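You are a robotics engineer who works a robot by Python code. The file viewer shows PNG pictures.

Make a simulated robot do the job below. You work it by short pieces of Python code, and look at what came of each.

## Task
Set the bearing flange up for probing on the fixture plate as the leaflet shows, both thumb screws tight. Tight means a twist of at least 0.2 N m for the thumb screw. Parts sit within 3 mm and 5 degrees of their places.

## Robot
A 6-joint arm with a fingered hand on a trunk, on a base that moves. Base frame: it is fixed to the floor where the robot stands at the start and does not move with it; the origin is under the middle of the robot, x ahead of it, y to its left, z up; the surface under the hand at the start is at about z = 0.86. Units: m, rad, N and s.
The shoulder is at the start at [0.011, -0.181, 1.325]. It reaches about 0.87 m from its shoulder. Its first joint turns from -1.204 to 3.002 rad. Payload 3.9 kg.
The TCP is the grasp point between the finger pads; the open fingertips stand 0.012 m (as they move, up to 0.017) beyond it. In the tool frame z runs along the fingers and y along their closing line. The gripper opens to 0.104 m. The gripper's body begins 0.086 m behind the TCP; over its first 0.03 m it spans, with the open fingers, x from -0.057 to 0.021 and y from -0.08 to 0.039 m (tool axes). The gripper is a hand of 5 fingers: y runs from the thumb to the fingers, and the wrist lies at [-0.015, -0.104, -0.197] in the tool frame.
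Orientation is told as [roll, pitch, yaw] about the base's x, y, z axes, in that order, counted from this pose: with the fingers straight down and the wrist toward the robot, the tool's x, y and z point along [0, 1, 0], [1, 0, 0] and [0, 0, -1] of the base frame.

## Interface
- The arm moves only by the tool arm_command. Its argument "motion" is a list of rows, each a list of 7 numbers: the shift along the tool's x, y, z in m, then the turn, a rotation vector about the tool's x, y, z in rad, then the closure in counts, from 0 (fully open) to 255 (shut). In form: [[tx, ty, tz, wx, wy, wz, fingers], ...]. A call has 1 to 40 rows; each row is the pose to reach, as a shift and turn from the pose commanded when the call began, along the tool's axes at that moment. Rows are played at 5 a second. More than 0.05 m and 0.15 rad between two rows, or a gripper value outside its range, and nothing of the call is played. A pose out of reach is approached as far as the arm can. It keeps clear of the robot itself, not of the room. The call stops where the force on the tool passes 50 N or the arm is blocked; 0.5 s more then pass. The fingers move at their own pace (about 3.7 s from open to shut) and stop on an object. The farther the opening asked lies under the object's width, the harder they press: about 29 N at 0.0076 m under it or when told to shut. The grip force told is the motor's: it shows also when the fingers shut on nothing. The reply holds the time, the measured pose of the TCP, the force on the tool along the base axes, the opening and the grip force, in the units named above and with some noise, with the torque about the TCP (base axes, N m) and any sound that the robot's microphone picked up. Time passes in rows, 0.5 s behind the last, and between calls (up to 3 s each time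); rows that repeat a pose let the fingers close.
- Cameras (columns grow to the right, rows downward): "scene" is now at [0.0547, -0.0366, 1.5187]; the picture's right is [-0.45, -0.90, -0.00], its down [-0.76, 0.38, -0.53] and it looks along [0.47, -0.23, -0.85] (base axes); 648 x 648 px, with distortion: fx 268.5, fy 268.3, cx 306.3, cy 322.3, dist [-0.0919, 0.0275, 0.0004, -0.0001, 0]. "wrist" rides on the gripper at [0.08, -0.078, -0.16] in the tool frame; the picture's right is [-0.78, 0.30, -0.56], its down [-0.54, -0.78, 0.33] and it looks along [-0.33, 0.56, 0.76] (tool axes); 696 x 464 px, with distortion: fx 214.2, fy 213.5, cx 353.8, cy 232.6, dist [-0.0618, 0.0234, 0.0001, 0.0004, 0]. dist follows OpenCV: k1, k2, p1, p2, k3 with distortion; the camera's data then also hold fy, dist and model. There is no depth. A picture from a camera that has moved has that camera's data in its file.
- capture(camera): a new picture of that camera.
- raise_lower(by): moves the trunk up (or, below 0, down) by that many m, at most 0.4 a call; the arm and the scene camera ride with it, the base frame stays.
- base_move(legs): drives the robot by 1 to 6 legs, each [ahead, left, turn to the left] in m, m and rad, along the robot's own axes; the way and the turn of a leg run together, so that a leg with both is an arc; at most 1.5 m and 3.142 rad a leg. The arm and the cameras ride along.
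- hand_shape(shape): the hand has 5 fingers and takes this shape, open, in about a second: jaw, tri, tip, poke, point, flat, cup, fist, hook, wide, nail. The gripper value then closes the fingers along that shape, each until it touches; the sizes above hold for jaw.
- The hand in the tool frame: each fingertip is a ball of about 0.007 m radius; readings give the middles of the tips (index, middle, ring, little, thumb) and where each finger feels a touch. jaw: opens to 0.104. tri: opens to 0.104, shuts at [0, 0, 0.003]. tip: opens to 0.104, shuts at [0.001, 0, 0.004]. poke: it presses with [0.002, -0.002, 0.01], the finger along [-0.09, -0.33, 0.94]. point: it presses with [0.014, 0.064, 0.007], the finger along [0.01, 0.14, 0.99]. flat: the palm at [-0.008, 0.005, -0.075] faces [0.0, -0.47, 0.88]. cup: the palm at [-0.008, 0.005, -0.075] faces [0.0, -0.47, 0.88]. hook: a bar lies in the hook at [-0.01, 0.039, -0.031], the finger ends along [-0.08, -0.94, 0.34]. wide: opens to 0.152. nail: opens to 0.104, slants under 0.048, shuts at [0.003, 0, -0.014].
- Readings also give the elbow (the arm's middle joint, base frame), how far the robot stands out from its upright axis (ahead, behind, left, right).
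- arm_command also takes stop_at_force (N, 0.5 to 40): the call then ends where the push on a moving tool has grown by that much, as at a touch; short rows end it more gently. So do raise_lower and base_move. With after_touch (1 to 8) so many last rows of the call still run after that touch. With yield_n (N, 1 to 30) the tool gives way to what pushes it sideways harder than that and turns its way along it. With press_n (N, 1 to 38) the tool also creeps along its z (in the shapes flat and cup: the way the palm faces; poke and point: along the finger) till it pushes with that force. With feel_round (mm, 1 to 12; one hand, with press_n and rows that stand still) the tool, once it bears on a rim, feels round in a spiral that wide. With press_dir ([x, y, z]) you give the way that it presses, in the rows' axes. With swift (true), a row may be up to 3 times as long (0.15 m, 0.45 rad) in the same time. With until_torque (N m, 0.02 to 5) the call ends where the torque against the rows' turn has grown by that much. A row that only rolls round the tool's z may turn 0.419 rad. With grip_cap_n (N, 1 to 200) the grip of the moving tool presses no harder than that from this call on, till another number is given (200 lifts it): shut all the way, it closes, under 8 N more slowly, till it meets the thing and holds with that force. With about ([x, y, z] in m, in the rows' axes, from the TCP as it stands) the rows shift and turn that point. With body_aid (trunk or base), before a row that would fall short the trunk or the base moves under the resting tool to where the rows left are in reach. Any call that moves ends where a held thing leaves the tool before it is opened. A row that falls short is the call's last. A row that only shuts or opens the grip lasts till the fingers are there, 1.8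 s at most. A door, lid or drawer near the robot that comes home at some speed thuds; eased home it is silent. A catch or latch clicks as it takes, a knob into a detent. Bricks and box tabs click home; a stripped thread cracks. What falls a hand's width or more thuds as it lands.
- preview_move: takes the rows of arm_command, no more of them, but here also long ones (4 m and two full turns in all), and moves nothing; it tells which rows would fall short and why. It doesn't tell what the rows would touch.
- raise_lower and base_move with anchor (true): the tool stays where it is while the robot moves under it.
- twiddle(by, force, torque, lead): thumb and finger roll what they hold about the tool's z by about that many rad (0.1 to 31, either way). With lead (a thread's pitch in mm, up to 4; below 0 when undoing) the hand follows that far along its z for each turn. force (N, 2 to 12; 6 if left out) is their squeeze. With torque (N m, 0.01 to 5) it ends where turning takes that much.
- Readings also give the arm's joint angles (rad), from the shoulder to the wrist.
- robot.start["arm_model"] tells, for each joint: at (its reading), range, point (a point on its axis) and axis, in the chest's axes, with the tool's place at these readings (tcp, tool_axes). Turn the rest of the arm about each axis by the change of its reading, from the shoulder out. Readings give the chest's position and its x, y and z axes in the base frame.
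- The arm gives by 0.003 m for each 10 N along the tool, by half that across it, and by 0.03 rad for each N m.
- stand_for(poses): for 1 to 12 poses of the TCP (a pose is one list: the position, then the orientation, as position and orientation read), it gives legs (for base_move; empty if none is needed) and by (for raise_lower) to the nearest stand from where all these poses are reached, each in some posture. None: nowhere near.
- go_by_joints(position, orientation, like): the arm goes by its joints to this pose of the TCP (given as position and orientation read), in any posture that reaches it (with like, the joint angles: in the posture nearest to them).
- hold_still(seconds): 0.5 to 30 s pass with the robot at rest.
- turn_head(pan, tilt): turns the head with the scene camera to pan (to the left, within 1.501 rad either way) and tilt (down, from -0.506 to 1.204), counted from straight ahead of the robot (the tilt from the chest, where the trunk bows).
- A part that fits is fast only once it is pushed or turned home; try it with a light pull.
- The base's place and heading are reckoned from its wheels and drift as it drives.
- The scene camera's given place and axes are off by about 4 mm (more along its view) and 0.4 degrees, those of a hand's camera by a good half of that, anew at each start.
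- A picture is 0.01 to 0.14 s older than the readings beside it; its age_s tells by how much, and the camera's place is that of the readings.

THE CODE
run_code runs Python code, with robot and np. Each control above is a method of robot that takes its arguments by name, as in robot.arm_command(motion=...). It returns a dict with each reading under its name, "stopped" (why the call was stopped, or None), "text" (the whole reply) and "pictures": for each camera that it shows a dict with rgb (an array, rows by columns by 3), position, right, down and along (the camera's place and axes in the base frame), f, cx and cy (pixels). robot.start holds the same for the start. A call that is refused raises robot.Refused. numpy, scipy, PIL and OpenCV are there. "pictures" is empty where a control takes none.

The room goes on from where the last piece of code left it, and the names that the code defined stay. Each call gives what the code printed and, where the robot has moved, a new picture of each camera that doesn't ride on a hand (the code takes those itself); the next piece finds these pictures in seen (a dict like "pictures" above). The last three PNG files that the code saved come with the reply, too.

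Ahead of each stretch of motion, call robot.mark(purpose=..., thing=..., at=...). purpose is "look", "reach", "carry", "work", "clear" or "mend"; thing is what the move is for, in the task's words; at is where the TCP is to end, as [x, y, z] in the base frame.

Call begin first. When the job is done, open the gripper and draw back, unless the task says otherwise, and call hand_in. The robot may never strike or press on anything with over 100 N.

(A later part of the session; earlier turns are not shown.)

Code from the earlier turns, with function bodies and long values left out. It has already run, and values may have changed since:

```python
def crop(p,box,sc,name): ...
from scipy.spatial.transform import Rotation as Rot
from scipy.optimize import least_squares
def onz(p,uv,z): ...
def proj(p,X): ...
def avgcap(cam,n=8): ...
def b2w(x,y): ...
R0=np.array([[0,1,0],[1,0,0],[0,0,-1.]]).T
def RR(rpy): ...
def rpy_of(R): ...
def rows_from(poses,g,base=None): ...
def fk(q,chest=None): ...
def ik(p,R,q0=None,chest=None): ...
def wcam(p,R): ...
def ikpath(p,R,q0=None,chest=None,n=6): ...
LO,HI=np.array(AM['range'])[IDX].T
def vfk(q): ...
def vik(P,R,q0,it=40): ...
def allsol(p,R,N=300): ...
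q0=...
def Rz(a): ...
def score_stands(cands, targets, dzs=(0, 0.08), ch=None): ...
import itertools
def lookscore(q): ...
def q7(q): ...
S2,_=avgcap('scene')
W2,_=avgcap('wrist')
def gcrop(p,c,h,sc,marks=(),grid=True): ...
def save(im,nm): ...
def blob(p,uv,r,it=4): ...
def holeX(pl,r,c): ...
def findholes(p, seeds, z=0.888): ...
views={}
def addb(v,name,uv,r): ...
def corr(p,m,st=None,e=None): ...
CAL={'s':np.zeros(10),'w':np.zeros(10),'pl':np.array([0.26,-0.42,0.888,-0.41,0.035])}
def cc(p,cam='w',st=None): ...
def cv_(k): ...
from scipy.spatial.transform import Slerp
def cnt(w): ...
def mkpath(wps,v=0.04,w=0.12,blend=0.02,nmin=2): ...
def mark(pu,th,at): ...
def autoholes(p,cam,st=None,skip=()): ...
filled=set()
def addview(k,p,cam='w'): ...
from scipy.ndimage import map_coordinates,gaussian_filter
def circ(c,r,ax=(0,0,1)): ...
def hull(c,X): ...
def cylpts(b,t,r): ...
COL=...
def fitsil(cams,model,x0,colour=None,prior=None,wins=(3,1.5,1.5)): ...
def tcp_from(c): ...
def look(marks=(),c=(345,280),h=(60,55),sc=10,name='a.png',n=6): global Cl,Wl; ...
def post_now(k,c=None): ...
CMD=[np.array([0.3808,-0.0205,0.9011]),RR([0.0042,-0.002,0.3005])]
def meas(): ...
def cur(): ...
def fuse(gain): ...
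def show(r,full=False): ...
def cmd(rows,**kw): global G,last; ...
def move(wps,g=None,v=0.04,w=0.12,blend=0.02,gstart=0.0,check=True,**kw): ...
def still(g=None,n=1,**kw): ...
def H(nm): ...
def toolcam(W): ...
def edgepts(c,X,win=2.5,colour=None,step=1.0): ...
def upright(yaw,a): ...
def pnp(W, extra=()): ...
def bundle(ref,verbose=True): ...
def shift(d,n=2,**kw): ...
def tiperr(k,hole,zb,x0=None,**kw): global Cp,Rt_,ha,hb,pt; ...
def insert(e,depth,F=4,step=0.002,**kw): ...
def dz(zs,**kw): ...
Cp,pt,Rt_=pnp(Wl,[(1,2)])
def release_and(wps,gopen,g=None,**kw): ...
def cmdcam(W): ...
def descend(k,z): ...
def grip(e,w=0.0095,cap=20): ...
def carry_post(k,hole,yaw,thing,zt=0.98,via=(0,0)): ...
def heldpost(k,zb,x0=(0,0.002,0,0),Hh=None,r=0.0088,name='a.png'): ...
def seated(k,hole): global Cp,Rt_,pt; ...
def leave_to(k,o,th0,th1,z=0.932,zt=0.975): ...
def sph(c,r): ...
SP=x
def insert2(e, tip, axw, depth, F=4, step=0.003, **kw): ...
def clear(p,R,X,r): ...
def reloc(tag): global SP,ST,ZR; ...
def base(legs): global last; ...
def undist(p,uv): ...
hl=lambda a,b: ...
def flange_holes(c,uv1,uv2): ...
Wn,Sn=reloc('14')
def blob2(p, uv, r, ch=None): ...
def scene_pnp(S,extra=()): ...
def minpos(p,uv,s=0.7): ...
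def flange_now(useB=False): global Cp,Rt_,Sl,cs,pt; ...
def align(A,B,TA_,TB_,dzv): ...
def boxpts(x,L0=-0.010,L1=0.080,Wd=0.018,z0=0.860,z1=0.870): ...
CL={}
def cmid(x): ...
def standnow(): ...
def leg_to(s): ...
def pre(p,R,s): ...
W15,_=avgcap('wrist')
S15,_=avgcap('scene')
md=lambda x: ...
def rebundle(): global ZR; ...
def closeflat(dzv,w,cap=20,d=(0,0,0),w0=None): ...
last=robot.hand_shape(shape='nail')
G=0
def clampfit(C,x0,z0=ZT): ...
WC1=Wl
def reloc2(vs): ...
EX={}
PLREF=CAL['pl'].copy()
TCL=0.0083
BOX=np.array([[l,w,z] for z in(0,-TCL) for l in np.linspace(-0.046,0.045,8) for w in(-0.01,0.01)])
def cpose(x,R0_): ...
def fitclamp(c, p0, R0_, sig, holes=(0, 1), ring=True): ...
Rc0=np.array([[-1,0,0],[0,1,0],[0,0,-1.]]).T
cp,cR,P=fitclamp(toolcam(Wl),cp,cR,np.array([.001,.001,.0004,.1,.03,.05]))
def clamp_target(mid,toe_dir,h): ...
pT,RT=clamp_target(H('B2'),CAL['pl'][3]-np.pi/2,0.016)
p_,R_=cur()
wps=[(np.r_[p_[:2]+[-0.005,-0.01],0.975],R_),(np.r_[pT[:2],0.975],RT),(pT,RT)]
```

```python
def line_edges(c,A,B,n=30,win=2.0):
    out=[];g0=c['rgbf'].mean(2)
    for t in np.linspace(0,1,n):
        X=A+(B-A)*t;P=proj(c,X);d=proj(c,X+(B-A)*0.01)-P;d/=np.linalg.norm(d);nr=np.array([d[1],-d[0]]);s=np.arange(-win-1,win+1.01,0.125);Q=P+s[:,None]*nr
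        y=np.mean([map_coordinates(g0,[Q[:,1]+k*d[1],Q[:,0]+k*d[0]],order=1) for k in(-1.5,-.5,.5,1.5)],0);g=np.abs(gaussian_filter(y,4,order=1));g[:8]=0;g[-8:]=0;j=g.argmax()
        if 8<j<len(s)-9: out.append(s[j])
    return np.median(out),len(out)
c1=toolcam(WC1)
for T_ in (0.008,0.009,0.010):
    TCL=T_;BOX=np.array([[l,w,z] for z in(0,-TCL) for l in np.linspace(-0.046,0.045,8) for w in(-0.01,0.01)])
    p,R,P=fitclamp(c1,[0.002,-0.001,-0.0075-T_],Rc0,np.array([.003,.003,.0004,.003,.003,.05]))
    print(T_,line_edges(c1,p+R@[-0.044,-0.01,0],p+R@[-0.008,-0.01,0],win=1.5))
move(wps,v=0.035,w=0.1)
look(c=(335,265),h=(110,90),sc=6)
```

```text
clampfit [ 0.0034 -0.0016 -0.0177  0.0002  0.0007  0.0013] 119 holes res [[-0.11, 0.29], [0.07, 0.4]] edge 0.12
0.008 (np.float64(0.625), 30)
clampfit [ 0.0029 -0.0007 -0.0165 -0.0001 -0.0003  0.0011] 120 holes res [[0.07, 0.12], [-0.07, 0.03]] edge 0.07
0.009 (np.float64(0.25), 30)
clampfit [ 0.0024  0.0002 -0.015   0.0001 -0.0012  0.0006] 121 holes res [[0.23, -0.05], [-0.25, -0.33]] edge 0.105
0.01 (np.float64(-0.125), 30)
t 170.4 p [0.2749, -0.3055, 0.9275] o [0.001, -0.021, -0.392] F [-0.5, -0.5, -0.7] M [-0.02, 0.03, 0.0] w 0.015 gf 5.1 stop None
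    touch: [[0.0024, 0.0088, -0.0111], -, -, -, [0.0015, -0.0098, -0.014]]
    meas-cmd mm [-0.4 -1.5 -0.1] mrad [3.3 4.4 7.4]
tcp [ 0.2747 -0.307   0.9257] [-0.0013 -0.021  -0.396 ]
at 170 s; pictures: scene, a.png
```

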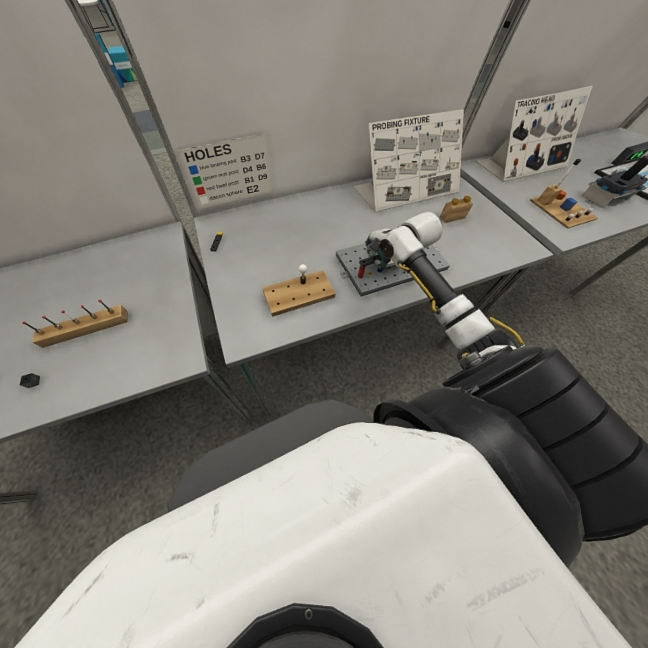

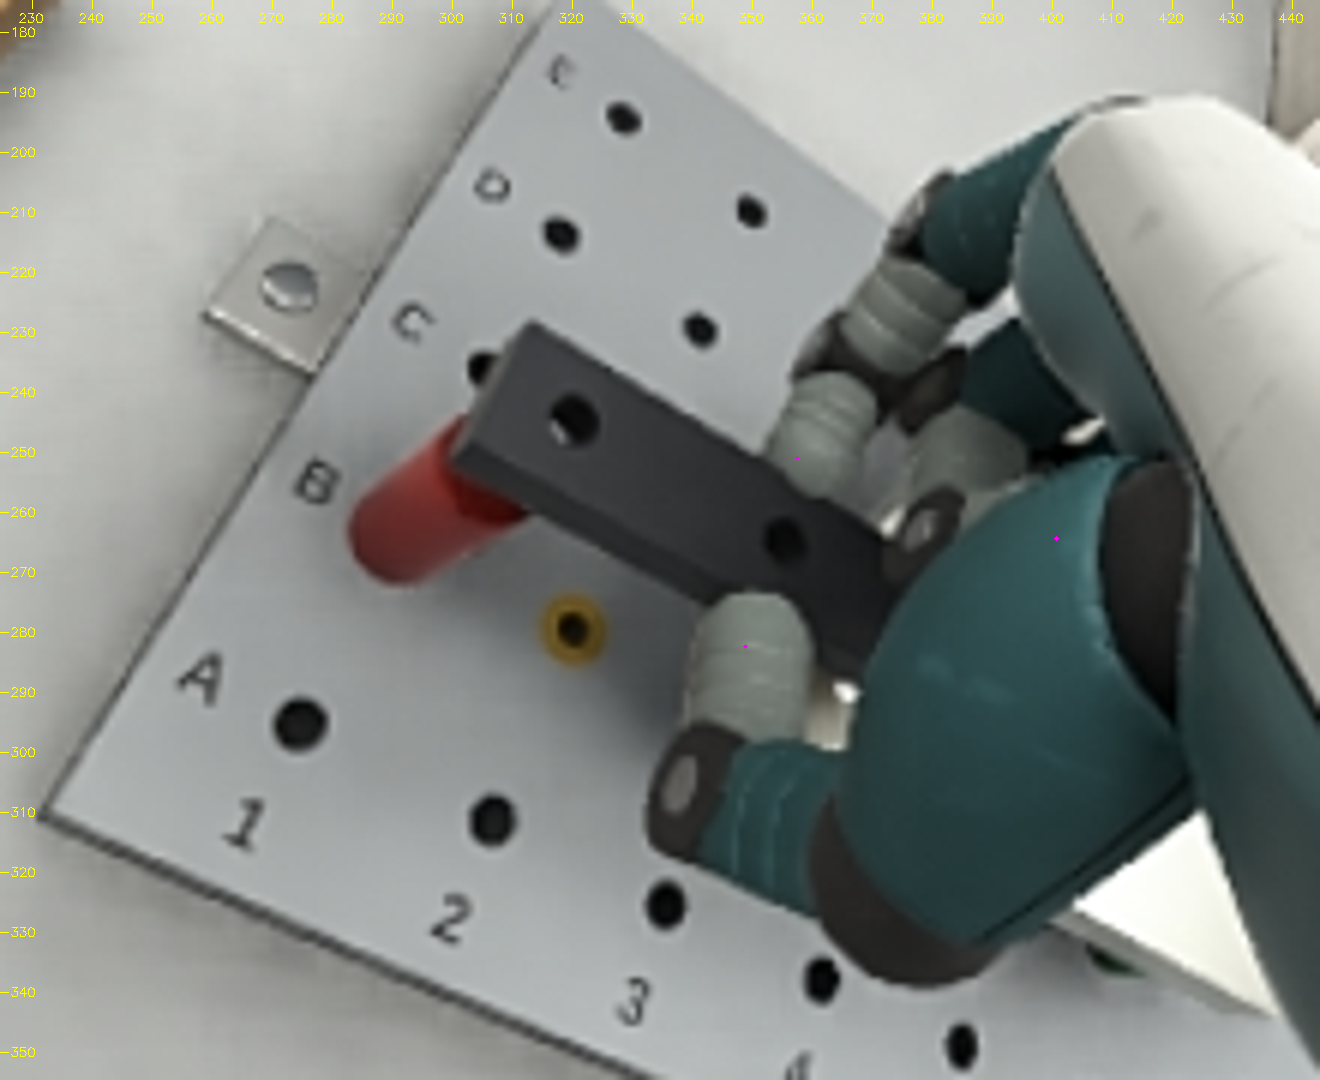

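```python
TCL=0.009;BOX=np.array([[l,w,z] for z in(0,-TCL) for l in np.linspace(-0.046,0.045,8) for w in(-0.01,0.01)])
cp0,cR0,P=fitclamp(c1,[0.002,-0.001,-0.0165],Rc0,np.array([.003,.003,.0004,.003,.003,.05]))
reloc2([(cmdcam(Wl),autoholes(Wl,'w',skip=filled))])
def redpos(c,nm):
    md=lambda x:cylpts(H(nm)+[x[0],x[1],0],H(nm)+[x[0],x[1],0.040],0.009)
    x,E,e_=fitsil([c],md,np.zeros(2),COL['r'],wins=(2,1.2));print('red',nm,x*1000,len(E[0]),e_);return np.r_[x,0]
def clamp_now(heel,mid,holes=(0,1),c=(335,260),h=(65,50)):
    global cp,cR,Cp,pt,Rt_
    look(n=10);Cp,pt,Rt_=pnp(Wl);cp,cR,P=fitclamp(toolcam(Wl),cp0,cR0,np.array([.001,.001,.0004,.1,.04,.05]),holes)
    save(gcrop(Wl,c,h,10,[proj(toolcam(Wl),P),proj(Cp,circ(H(heel)+[0,0,0.04],0.009))]),'a.png')
    Rw=Rt_@cR;M=pt+Rt_@cp-TCL*Rw[:,2];A=M-0.035*Rw[:,0];print('heel',(A-H(heel))*1000,'mid',(M-H(mid))*1000,'up',Rw[:,2]);return A,M,Rw
A,M,Rw=clamp_now('B1','B2');ro=redpos(Cp,'B1')
for W_,nm in((Wn,'B1'),(Wn,'D9')):
    pl=CAL['pl'];CAL['pl']=PLREF;redpos(pnp(W_)[0],nm);CAL['pl']=pl
```

```text
clampfit [ 0.0029 -0.0007 -0.0165 -0.0001 -0.0003  0.0011] 120 holes res [[0.07, 0.12], [-0.07, 0.03]] edge 0.07
plate change [-0.0008  0.0003  0.     -0.0051  0.    ]
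tcp [ 0.2747 -0.307   0.9257] [-0.0013 -0.021  -0.396 ]
pnp n 9 rms 0.04 e [ 0.0004  0.002   0.0017  0.0012 -0.0017 -0.0029] tcp [ 0.2751 -0.3049  0.9273] [ 0.0005 -0.0222 -0.3989] tcp-cmd mm [0.  0.2 0.7]
clampfit [ 0.0028 -0.0003 -0.0164 -0.0902 -0.0077  0.026 ] 101 holes res [[-0.16, 0.11], [0.25, 0.28]] edge 0.125
heel [-0.9498 -0.6998 54.9443] mid [ 0.0608 -1.1202 55.1859] up [ 0.066  -0.0183  0.9977]
red B1 [-0.293  -0.0778] 35 0.15694488623381633
pnp n 19 rms 0.19 e [-0.0011 -0.0002 -0.0007  0.0001  0.0009 -0.0027] tcp [ 0.2623 -0.4139  0.9837] [ 0.0004 -0.0029  0.7595] tcp-cmd mm [ -12.8 -108.8   57. ]
red B1 [-0.1313  0.3006] 70 0.28258050654613276
pnp n 19 rms 0.19 e [-0.0011 -0.0002 -0.0007  0.0001  0.0009 -0.0027] tcp [ 0.2623 -0.4139  0.9837] [ 0.0004 -0.0029  0.7595] tcp-cmd mm [ -12.8 -108.8   57. ]
red D9 [ 0.2901 -0.2148] 88 0.2654338148504937
at 170 s; pictures: a.png
```

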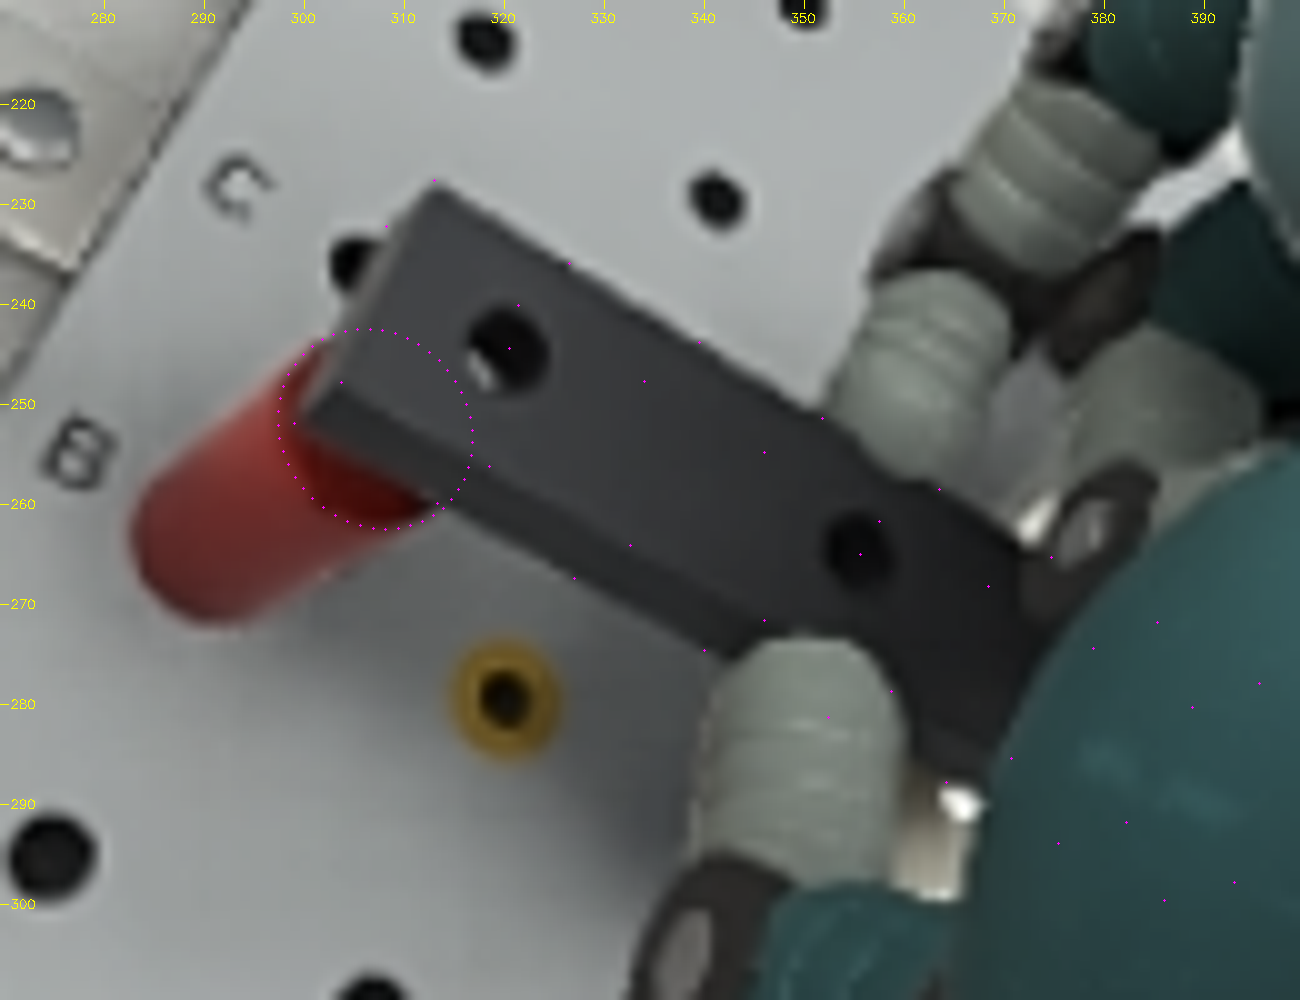

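```python
def clamp_align(A,M,Rw,heel,mid,ro,h):
    d=H(mid)-H(heel)-ro;Rg_=Rz(np.arctan2(d[1],d[0]));dR=Rg_@Rw.T;p_,R_=cur()
    pn=H(heel)+ro+[0,0,0.040+h]+dR@(pt-A);print('dR',Rot.from_matrix(dR).as_rotvec(),'dp',pn-pt);return p_+pn-pt,dR@R_
p1,R1=clamp_align(A,M,Rw,'B1','B2',ro*0.6,0.0105)
move([(p1,R1)])
A,M,Rw=clamp_now('B1','B2')
```

```text
dR [-0.0192 -0.0658 -0.0269] dp [ 0.0003  0.0009 -0.0046]
t 171.4 p [0.2742, -0.3038, 0.9226] o [0.01, -0.093, -0.427] F [-0.1, 0.4, -1.4] M [-0.02, 0.0, -0.01] w 0.015 gf 5.3 stop None
    touch: [[0.0018, 0.0087, -0.0109], -, -, -, [0.0026, -0.0104, -0.0139]]
    meas-cmd mm [-0.6  0.2  0.6] mrad [ 2.4 -1.  -0.3]
tcp [ 0.2753 -0.3042  0.9227] [ 0.0106 -0.0928 -0.428 ]
pnp n 11 rms 0.03 e [ 0.0004  0.0011 -0.0003  0.     -0.0002 -0.0034] tcp [ 0.2754 -0.3033  0.9224] [ 0.0107 -0.093  -0.4314] tcp-cmd mm [0.1 0.9 0.2]
clampfit [ 0.0028 -0.0003 -0.0164 -0.0907 -0.0155  0.021 ] 102 holes res [[-0.25, 0.1], [0.14, 0.45]] edge 0.13
heel [ 0.1022  0.5542 49.9858] mid [-0.0989  0.6321 50.2037] up [0.0004 0.0066 1.    ]
at 171 s; pictures: scene, a.png
```

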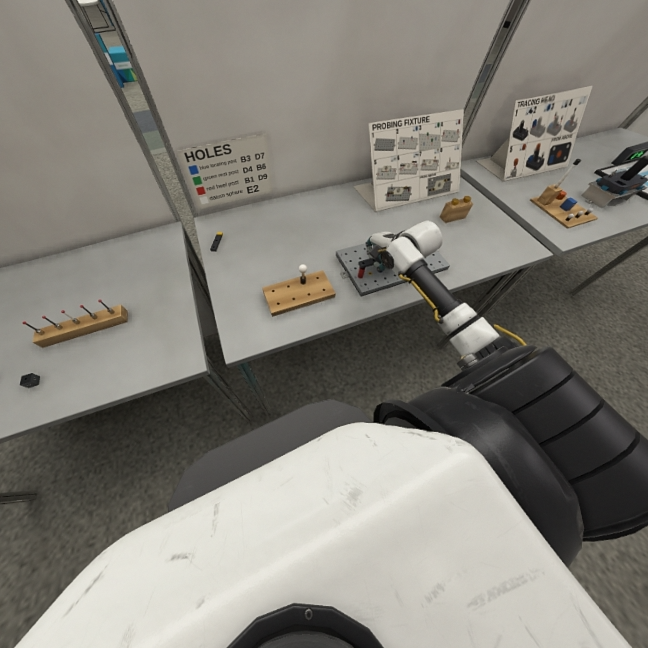

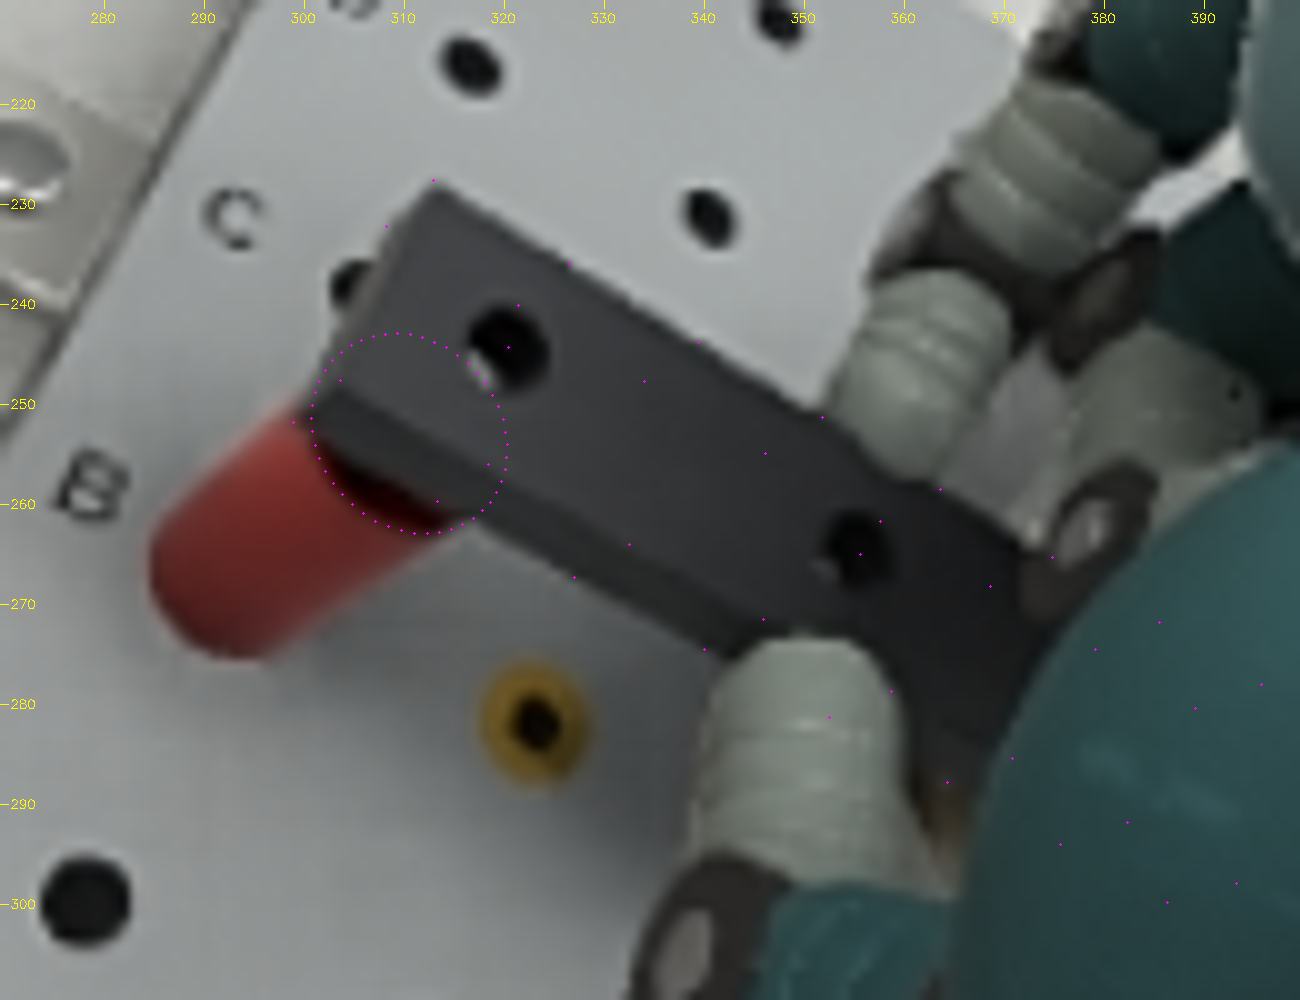

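```python
e=(A+M)/2-(H('B1')+H('B2')+ro*0.6)/2
insert(e*0.8,0.0108,F=2.5,step=0.0018)
A,M,Rw=clamp_now('B1','B2',holes=(1,))
```

```text
t 173.8 p [0.2757, -0.3043, 0.9129] o [0.008, -0.093, -0.427] F [0.4, 0.1, -0.6] M [0.01, 0.0, 0.0] w 0.0151 gf 5.0 stop stopped in row 8: the force on the tool changed by as much as was asked; the commanded pose now lies on the row's line, as far along as the tool got
    touch: [[0.002, 0.0092, -0.0126], -, -, -, [0.0033, -0.0112, -0.0133]]
    stopped in row 8: the force on the tool changed by as much as was asked; the commanded pose now lies on the row's line, as far along as the tool got
    meas-cmd mm [-0.5 -0.2  1.7] mrad [-1.7  0.8 -0.7]
tcp [ 0.2737 -0.3055  0.9132] [ 0.0048 -0.0929 -0.4283]
pnp n 8 rms 0.04 e [ 0.0013  0.0022 -0.0003  0.0026 -0.0023 -0.0027] tcp [ 0.275  -0.303   0.9128] [ 0.0082 -0.0938 -0.4312] tcp-cmd mm [ 0.3  1.9 -0.3]
clampfit [ 0.0027 -0.0001 -0.0167 -0.0693 -0.001   0.033 ] 96 holes res [[-0.27, 0.11]] edge 0.095
heel [-0.3969  0.8305 41.0166] mid [-0.1959  0.7368 40.8494] up [-0.0246  0.0051  0.9997]
at 174 s; pictures: scene, a.png
```

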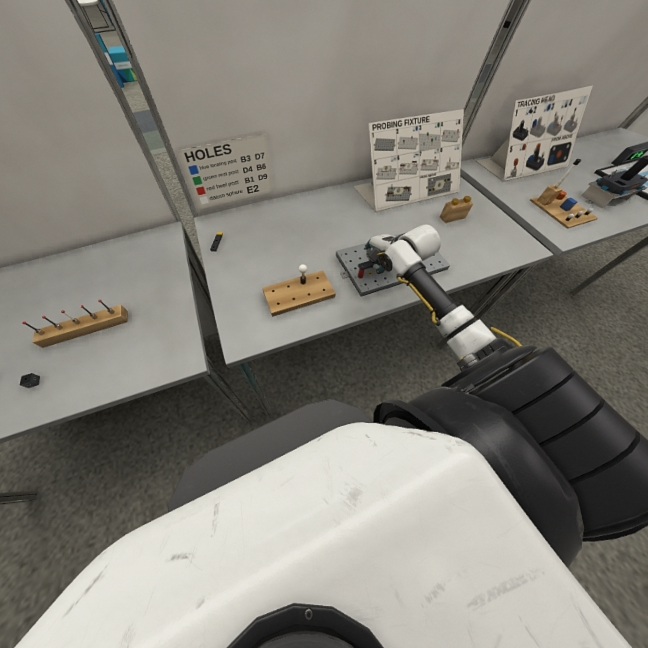

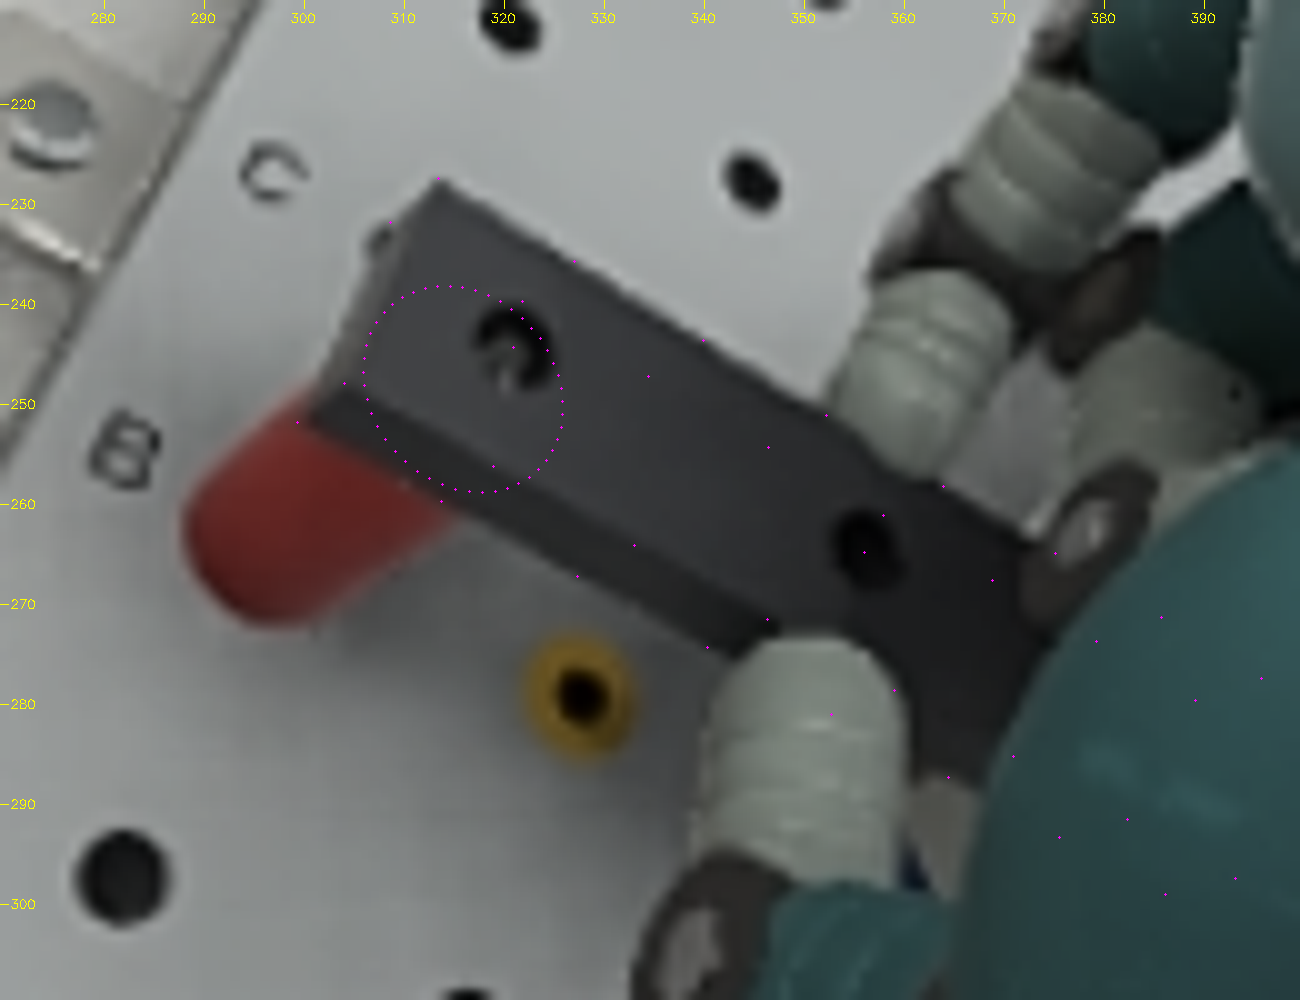

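```python
d=CMD[1].T@np.array([0.0001,-0.0006,-0.0012])
cmd([[*d,0,0,0,G]]*2)
mark('clear','clamp',CMD[0]+[0,0,0.07])
cmd([[0,0,0,0,0,0,cnt(0.036)]])
def clamp_rest(heel,mid,holes=(1,),c=(335,260),h=(65,50)):
    global Cp,pt,Rt_
    look(n=10);Cp,pt,Rt_=pnp(Wl);d=H(mid)-H(heel)
    p,R,P=fitclamp(Cp,H(mid)+[0,0,0.049],Rz(np.arctan2(d[1],d[0])),np.array([.002,.002,.0002,.003,.003,.08]),holes)
    save(gcrop(Wl,c,h,10,[proj(Cp,P)]),'a.png');print('mid',(p-H(mid))*1000,'heel',(p-0.035*R[:,0]-H(heel))*1000);return p
clamp_rest('B1','B2')
```

```text
t 174.2 p [0.2747, -0.305, 0.9123] o [0.008, -0.093, -0.425] F [0.4, 0.5, 0.9] M [0.03, 0.03, 0.02] w 0.0152 gf 5.2 stop None
    touch: [[0.0028, 0.0096, -0.0135], -, -, -, [0.0024, -0.0108, -0.0127]]
    meas-cmd mm [-0.6  1.  -0.1] mrad [2.3 0.7 1.6]
t 175.6 p [0.2746, -0.3054, 0.912] o [0.008, -0.093, -0.427] F [-0.3, 1.2, 0.3] M [0.02, 0.01, -0.06] w 0.0366 gf 0.0 stop None
    mean force: [-0.21, 0.28, 0.35]
    meas-cmd mm [-0.5  0.3 -0.4] mrad [1.6 0.7 0.1]
tcp [ 0.2736 -0.3044  0.911 ] [ 0.008  -0.0895 -0.4275]
pnp n 10 rms 0.05 e [ 0.0012  0.0007  0.001  -0.0009 -0.0038 -0.004 ] tcp [ 0.275  -0.304   0.9123] [ 0.0088 -0.0933 -0.4316] tcp-cmd mm [0.5 1.1 0.5]
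clampfit [ 0.2749 -0.3014  0.9286  0.0002  0.0003 -0.0011] 104 holes res [[-0.16, 0.09]] edge 0.105
mid [-0.0236 -0.6401 49.0932] heel [ 0.0163 -0.6479 49.1046]
at 176 s; pictures: scene, a.png
```

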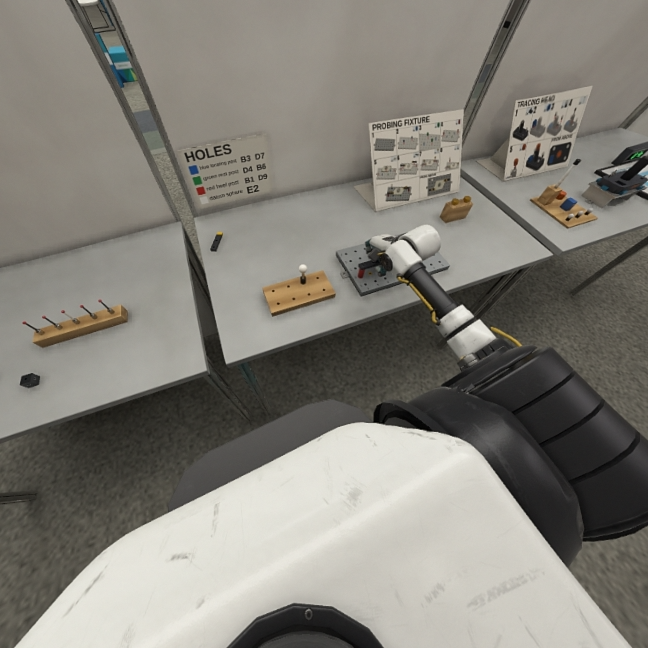

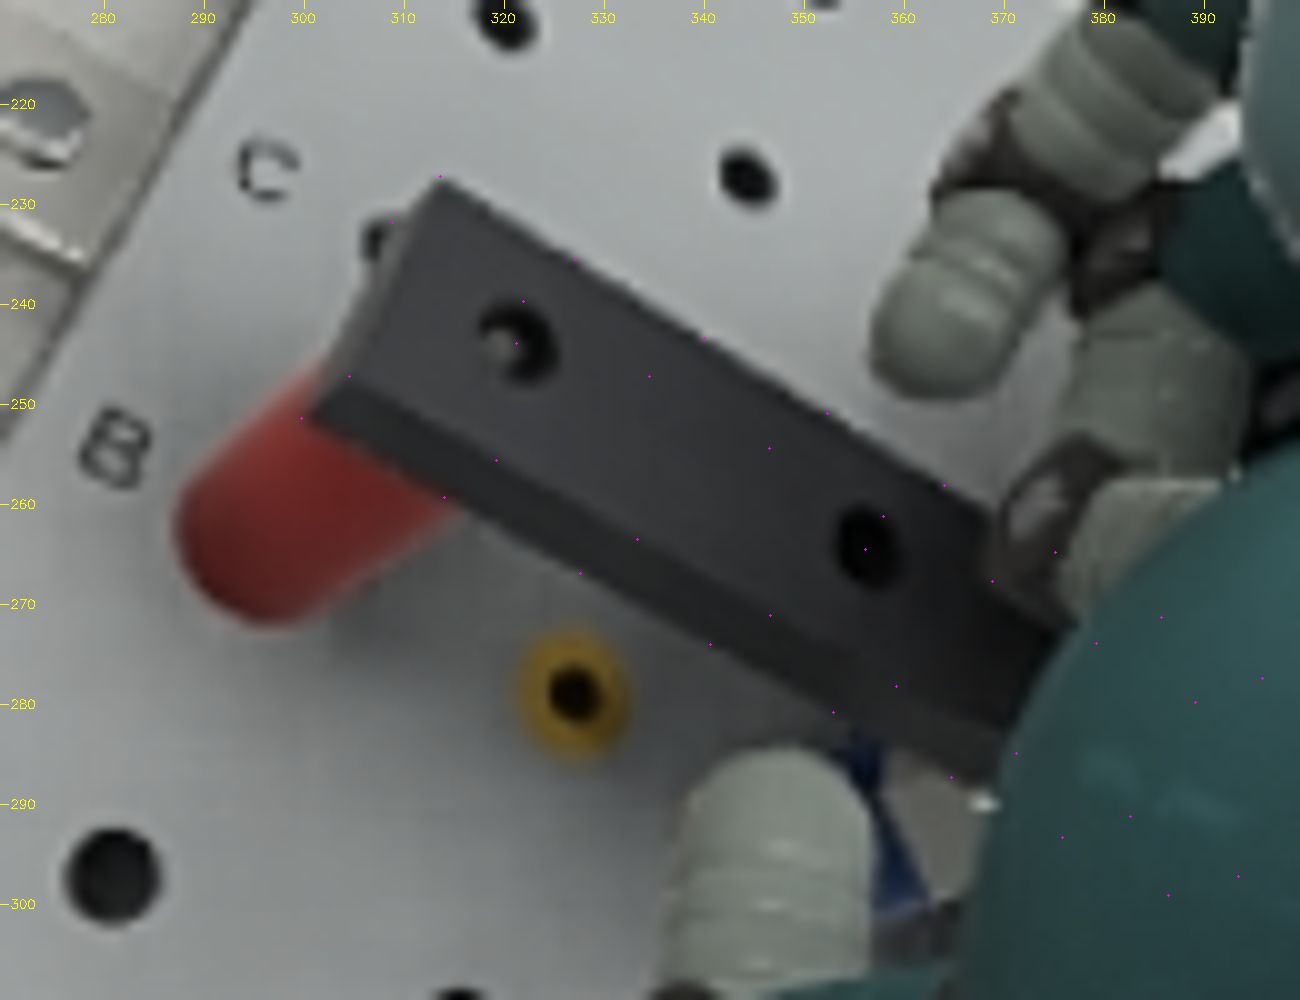

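```python
aB=CAL['pl'][3];print(CL['far'],aB)
pD=H('D8')+[0,0,0.032];yD=aB+np.pi
c=np.array([k for k in itertools.product(np.arange(-0.45,0.1,0.025),np.arange(-0.9,0.1,0.025),np.arange(0,1.31,0.15)) if -0.2<0.918*k[0]-0.395*k[1]<-0.01])
Rb=Rot.from_euler('z',c[:,2:3]).as_matrix();ch=np.array([-0.0265,0,1.324])
P=np.einsum('nji,nj->ni',Rb,pD-np.c_[c[:,:2],np.zeros(len(c))])-ch;ok=np.linalg.norm(P-[0.04,-0.18,0],axis=1)<0.75;c=c[ok];P=P[ok]
Rr=Rot.from_euler('z',(yD-c[:,2])[:,None]).as_matrix()@R0
for seed in ([0.3,0.8,1.2,1.2,-1.8,-1.8],[0.3,0.9,1.0,-1.9,1.8,1.0],[-0.5,2.0,1.8,2.0,-1.3,-1.8],[-0.5,2.0,1.6,-1.0,1.3,1.0]):
    S_=[]
    for dzv in (0,0.07):
        q,e_,s=vik(P+[0,0,dzv],Rr,seed,35);m=np.minimum(q-LO,HI-q).min(1);S_.append(np.where(e_<1e-3,np.minimum(s,0.7*m),-1))
        if dzv==0: q0=q
    S_=np.min(S_,0);print(seed)
    for h in np.unique(c[:,2]):
        i=np.argmax(np.where(c[:,2]==h,S_,-2));print('  ',c[i].round(3),S_[i].round(3),q0[i].round(2),'n',round(0.918*c[i,0]-0.395*c[i,1],3))
```

```text
[ 0.7362 -0.0122 -0.8559  0.08    0.0199  0.8595  0.8682] -0.40285646236676975
[0.3, 0.8, 1.2, 1.2, -1.8, -1.8]
   [-0.375 -0.425  0.   ] -1.0 [ 1.04 -0.14  0.56  0.26 -2.01 -2.48] n -0.176
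   [-0.4  -0.45  0.15] -1.0 [ 1.1  -0.03  0.43  0.31 -2.01 -2.5 ] n -0.189
   [-0.1 -0.2  0.3] 0.033 [-0.12  1.02  1.83  1.56 -1.96 -2.1 ] n -0.013
   [-0.15  -0.275  0.45 ] 0.038 [-0.1   1.01  1.82  1.59 -1.9  -1.97] n -0.029
   [-0.225 -0.325  0.6  ] 0.05 [ 0.02  0.98  1.62  1.57 -1.92 -1.97] n -0.078
   [-0.225 -0.475  0.75 ] 0.067 [ 0.09  0.82  1.74  1.5  -1.91 -1.68] n -0.019
   [-0.275 -0.55   0.9  ] 0.071 [ 0.2   0.82  1.54  1.47 -1.89 -1.69] n -0.035
   [-0.3   -0.625  1.05 ] 0.068 [ 0.25  0.85  1.41  1.47 -1.83 -1.68] n -0.029
   [-0.325 -0.7    1.2  ] 0.062 [ 0.34  0.87  1.21  1.45 -1.8  -1.71] n -0.022
[0.3, 0.9, 1.0, -1.9, 1.8, 1.0]
   [-0.375 -0.425  0.   ] -1.0 [ 1.05  0.01  0.43 -2.85  2.01  0.42] n -0.176
   [-0.025  0.025  0.15 ] 0.024 [-0.03  1.17  0.91 -1.92  1.96 -0.07] n -0.033
   [-0.1   -0.175  0.3  ] 0.041 [-0.08  1.05  1.34 -1.74  1.95  0.53] n -0.023
   [-0.15  -0.275  0.45 ] 0.052 [-0.03  0.98  1.38 -1.72  1.93  0.74] n -0.029
   [-0.175 -0.375  0.6  ] 0.062 [-0.02  0.92  1.44 -1.69  1.87  0.95] n -0.013
   [-0.225 -0.45   0.75 ] 0.07 [ 0.07  0.9   1.3  -1.7   1.85  1.  ] n -0.029
   [-0.25 -0.55  0.9 ] 0.079 [ 0.17  0.85  1.22 -1.74  1.82  1.09] n -0.012
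   [-0.3   -0.625  1.05 ] 0.074 [ 0.32  0.86  0.95 -1.79  1.81  1.03] n -0.029
   [-0.325 -0.675  1.2  ] 0.061 [ 0.32  0.93  0.79 -1.71  1.76  0.99] n -0.032
[-0.5, 2.0, 1.8, 2.0, -1.3, -1.8]
   [-0.375 -0.425  0.   ] -1.0 [-1.15  2.57  0.96  2.86 -1.33 -2.73] n -0.176
   [-0.05  -0.075  0.15 ] 0.001 [-1.15  2.23  1.53  2.62 -1.06 -2.91] n -0.016
   [-0.1 -0.2  0.3] 0.023 [-1.12  2.33  1.69  2.77 -0.91 -2.76] n -0.013
   [-0.15 -0.25  0.45] 0.021 [-1.11  2.27  1.64  2.83 -0.94 -2.71] n -0.039
   [-0.25  -0.225  0.6  ] 0.033 [ 0.01  1.1   1.35  1.6  -1.92 -2.27] n -0.141
   [-0.3  -0.3   0.75] 0.033 [ 0.03  1.11  1.27  1.63 -1.88 -2.2 ] n -0.157
   [-0.35  -0.375  0.9  ] 0.036 [ 0.14  1.09  1.1   1.59 -1.89 -2.19] n -0.173
   [-0.375 -0.475  1.05 ] 0.037 [ 0.18  1.08  1.04  1.61 -1.84 -2.1 ] n -0.157
   [-0.375 -0.575  1.2  ] 0.032 [ 0.11  1.13  1.08  1.72 -1.73 -1.97] n -0.117
[-0.5, 2.0, 1.6, -1.0, 1.3, 1.0]
   [-0.375 -0.425  0.   ] -1.0 [-1.15  2.57  0.71  0.31  1.46  0.17] n -0.176
   [0.    0.075 0.15 ] 0.012 [-0.03  1.21  0.74 -1.96  1.92 -0.26] n -0.03
   [-0.1  0.   0.3] 0.024 [ 0.02  1.17  0.76 -1.91  1.95 -0.07] n -0.092
   [-0.175 -0.05   0.45 ] 0.025 [ 0.07  1.17  0.64 -1.89  1.95 -0.02] n -0.141
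   [-0.25  -0.175  0.6  ] 0.033 [ 0.09  1.12  0.74 -1.79  1.94  0.26] n -0.16
   [-0.3  -0.25  0.75] 0.03 [ 0.09  1.13  0.68 -1.72  1.91  0.34] n -0.177
   [-0.35 -0.35  0.9 ] 0.035 [ 0.22  1.09  0.56 -1.77  1.9   0.42] n -0.183
   [-0.375 -0.45   1.05 ] 0.034 [ 0.24  1.09  0.52 -1.71  1.86  0.53] n -0.167
   [-0.375 -0.55   1.2  ] 0.028 [ 0.12  1.11  0.6  -1.53  1.77  0.69] n -0.127
at 176 s; pictures: none, as the robot has not moved
```

```python
Sx,_=avgcap('scene')
save(np.hstack([gcrop(Sx,(250,385),(60,55),5),gcrop(S2,(215,365),(60,55),5)]),'a.png');save(np.hstack([gcrop(Sx,(520,295),(60,55),5),gcrop(S2,(520,335),(60,55),5)]),'b.png')
pF=np.r_[cmid(CL['far'])[:2],0.853];yF=CL['far'][2]+np.pi/2
for nmax in (-0.01,-0.03,-0.05):
    c=np.array([k for k in itertools.product(np.arange(-0.1,0.2,0.01),np.arange(-0.05,0.4,0.02),np.arange(0.3,0.91,0.15)) if nmax-0.02<0.918*k[0]-0.395*k[1]<nmax])
    sc,_=score_stands(c,[(pF,[yF])],dzs=(0,0.1))
    for h in np.unique(c[:,2]):
        i=np.argmax(np.where(c[:,2]==h,sc[:,0],-2));print(nmax,c[i].round(3),sc[i].round(3))
sD=[-0.245,-0.45,0.75]
for sD in ([-0.245,-0.45,0.75],[-0.285,-0.52,0.88],[-0.275,-0.48,0.85]):
    pa,Ra=pre(pD,RR([0,0,yD]),sD);pb,Rb_=pre(pD+[0,0,0.08],RR([0,0,yD-1.2]),sD)
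    q,e_,s=vik((Rz(-sD[2])@(pD-[sD[0],sD[1],0])-ch)[None],RR([0,0,yD-sD[2]])[None],[0.3,0.8,1.2,1.2,-1.8,-1.8]);print(sD,q,s,0.918*sD[0]-0.395*sD[1],-0.395*sD[0]-0.918*sD[1])
    print(robot.preview_move(motion=rows_from([(CMD[0]+[0,0,0.08],CMD[1]),(pb,Rb_),(pa+[0,0,0.08],Ra),(pa,Ra)],G))['text'].split('\n')[0])
```

```text
-0.01 [0.11 0.29 0.3 ] [0.042]
-0.01 [0.07 0.19 0.45] [0.059]
-0.01 [0.06 0.17 0.6 ] [0.063]
-0.01 [0.02 0.09 0.75] [0.059]
-0.01 [-0.01  0.01  0.9 ] [0.053]
-0.03 [0.1  0.31 0.3 ] [-0.004]
-0.03 [0.09 0.29 0.45] [0.038]
-0.03 [0.04 0.17 0.6 ] [0.051]
-0.03 [0.02 0.13 0.75] [0.051]
-0.03 [-0.02  0.03  0.9 ] [0.043]
-0.05 [0.07 0.29 0.3 ] [-0.029]
-0.05 [0.07 0.29 0.45] [-0.006]
-0.05 [0.06 0.27 0.6 ] [0.031]
-0.05 [0.01 0.15 0.75] [0.039]
-0.05 [-0.02  0.09  0.9 ] [0.033]
[-0.245, -0.45, 0.75] [[ 0.0946  0.8776  1.6557  1.5292 -1.8999 -1.7649]] [0.0762] -0.04715999999999998 0.5098750000000001
would fall short: row 2, 3, 4 (row 2: the arm can't take that pose from this posture; short by 0.133 m and 0.681 rad; another posture of the arm reaches the last pose; with body_aid the robot looks for a place from which the rows are in reach)
[-0.285, -0.52, 0.88] [[ 0.1948  0.8551  1.5027  1.4915 -1.8942 -1.7537]] [0.0751] -0.05622999999999995 0.5899350000000001
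would fall short: row 2, 3 (row 2: the arm can't take that pose from this posture; short by 0.102 m and 0.541 rad; another posture of the arm reaches the last pose; with body_aid the robot looks for a place from which the rows are in reach)
[-0.275, -0.48, 0.85] [[ 0.0941  0.9426  1.5598  1.5774 -1.8365 -1.7818]] [0.0707] -0.06285000000000002 0.549265
would fall short: row 2, 3, 4 (row 2: the arm can't take that pose from this posture; short by 0.125 m and 0.593 rad; another posture of the arm reaches the last pose; with body_aid the robot looks for a place from which the rows are in reach)
at 176 s; pictures: scene, a.png, b.png
```

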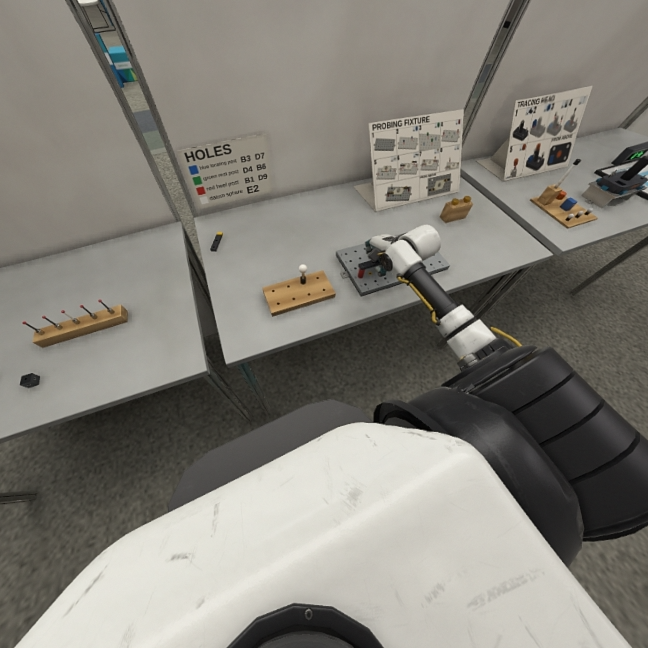

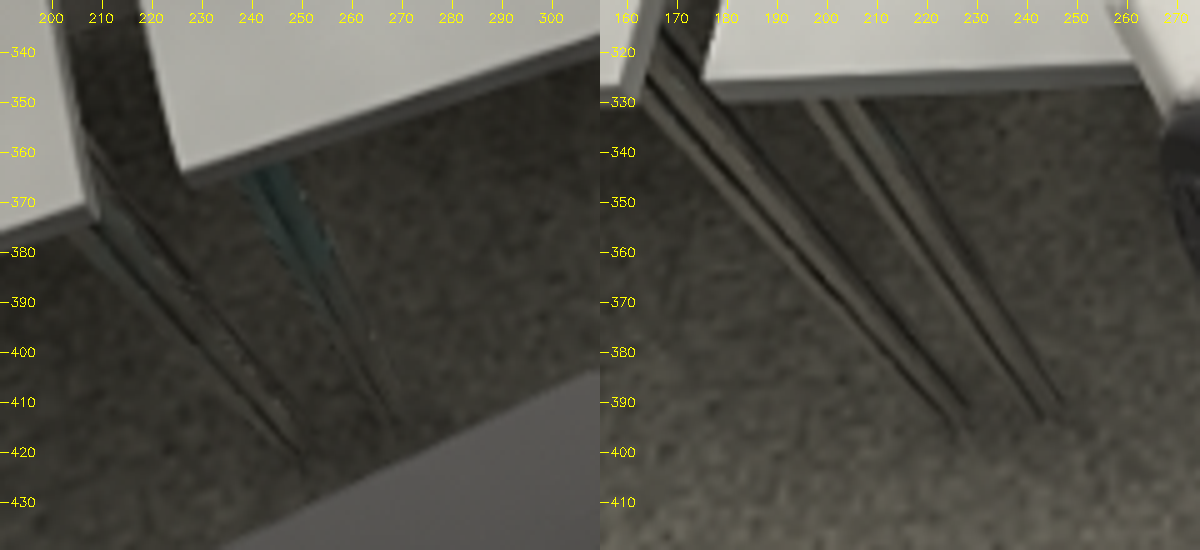

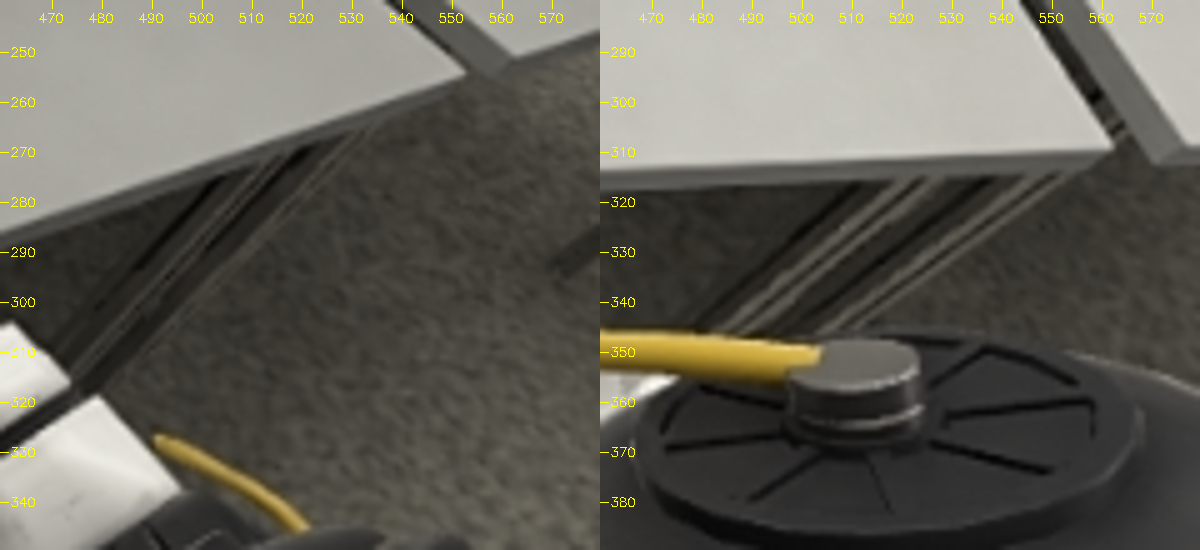

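```python
nu=lambda X:np.round([0.918*X[0]-0.395*X[1],-0.395*X[0]-0.918*X[1]],3)
for uv in((241,395),(250,394)): print('leg',nu(onz(S2,uv,0)))
print('corner',nu(onz(S2,(175,326),0.86)),nu(onz(S2,(563,309),0.86)))
sD=[-0.275,-0.48,0.85];sF=[0.03,0.125,0.7]
pa,Ra=pre(pD,RR([0,0,yD]),sD);pf,Rf=pre(pF,RR([0,0,yF]),sF);print(nu(sF))
for zf in(0.10,0.13):
    poses=[(CMD[0]+[0,0,0.08],CMD[1]),(pf+[0,0,0.13],Rf),(pf,Rf),(pf+[0,0,zf],Rf),(np.r_[pa[:2],0.853+zf],Ra),(pa,Ra)]
    print(robot.preview_move(motion=rows_from(poses,G))['text'].split('\n')[0])
CHn=np.array(last['chest position']);Q=np.array(last['chest axes'])
q=np.array([[0.76,0.3,0.9,0.3,-1.2,-0.2]])
for t in np.linspace(0,1,9):
    p=pf+[0,0,0.11]+(np.r_[pa[:2],0.963]-pf-[0,0,0.11])*t;R=Slerp([0,1],Rot.from_matrix([Rf,Ra]))(t).as_matrix()
    q,e_,s=vik((Q@(p-CHn))[None],(Q@R)[None],q[0]);print(round(t,2),(Q@(p-CHn)).round(3),q.round(2),e_.round(3),s.round(3))
```

```text
leg [ 0.292 -0.306]
leg [ 0.295 -0.254]
corner [ 0.238 -0.318] [0.238 0.89 ]
[-0.022 -0.127]
every row is in reach
every row is in reach
0.0 [ 0.48  -0.597 -0.357] [[ 0.16  1.06  1.34  1.2  -0.99 -0.26]] [0.] [0.058]
0.12 [ 0.463 -0.576 -0.357] [[ 0.09  1.14  1.38  1.43 -1.   -0.51]] [0.] [0.053]
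0.25 [ 0.447 -0.555 -0.357] [[ 0.05  1.19  1.39  1.61 -1.06 -0.77]] [0.] [0.049]
0.38 [ 0.43  -0.534 -0.357] [[ 0.05  1.2   1.4   1.73 -1.16 -0.99]] [0.] [0.048]
0.5 [ 0.414 -0.513 -0.358] [[ 0.05  1.2   1.42  1.79 -1.29 -1.18]] [0.] [0.049]
0.62 [ 0.397 -0.492 -0.358] [[ 0.07  1.18  1.45  1.8  -1.42 -1.34]] [0.] [0.051]
0.75 [ 0.381 -0.471 -0.358] [[ 0.08  1.16  1.5   1.8  -1.56 -1.47]] [0.] [0.054]
0.88 [ 0.364 -0.45  -0.358] [[ 0.08  1.13  1.57  1.78 -1.69 -1.59]] [0.] [0.057]
1.0 [ 0.348 -0.429 -0.358] [[ 0.08  1.09  1.66  1.74 -1.81 -1.69]] [0.] [0.061]
at 176 s; pictures: scene
```

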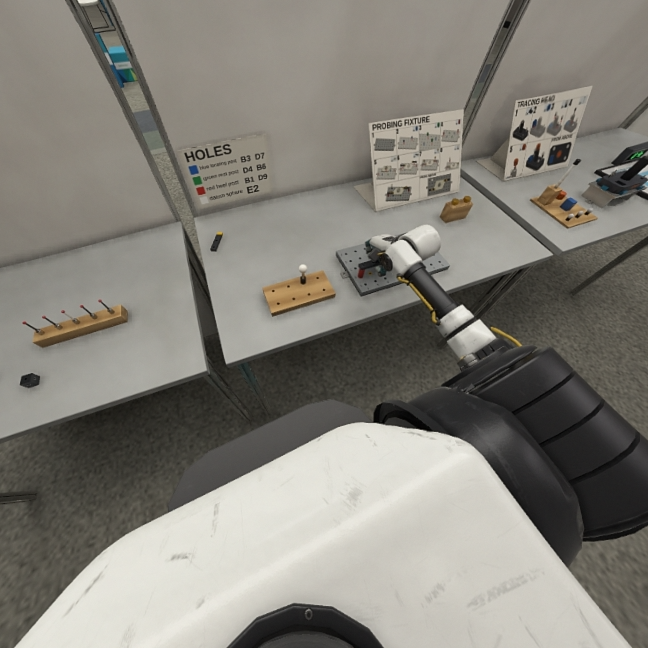

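```python
for z in (0.15,0.25,0.35):
    X=onz(W2,[b2w(*p) for p in[(0,760),(100,735),(190,728),(250,745),(290,785),(307,850),(295,920)]],z)-[-0.237,0.061,0];print(z,np.linalg.norm(X[:,:2],axis=1).round(3),np.degrees(np.arctan2(X[:,1],X[:,0])).round())
crop(W15,(0,0,696,464),1.5,'a.png');crop(views['W9']['p'],(0,0,696,464),1.5,'b.png')
```

```text
0.15 [0.288 0.294 0.301 0.301 0.295 0.29  0.287] [ 43.  31.  16.   1. -16. -37. -53.]
0.25 [0.295 0.306 0.318 0.321 0.316 0.307 0.296] [ 36.  25.  13.  -0. -15. -32. -46.]
0.35 [0.306 0.322 0.337 0.342 0.337 0.325 0.31 ] [ 29.  20.  10.  -1. -14. -28. -40.]
at 176 s; pictures: a.png, b.png
```

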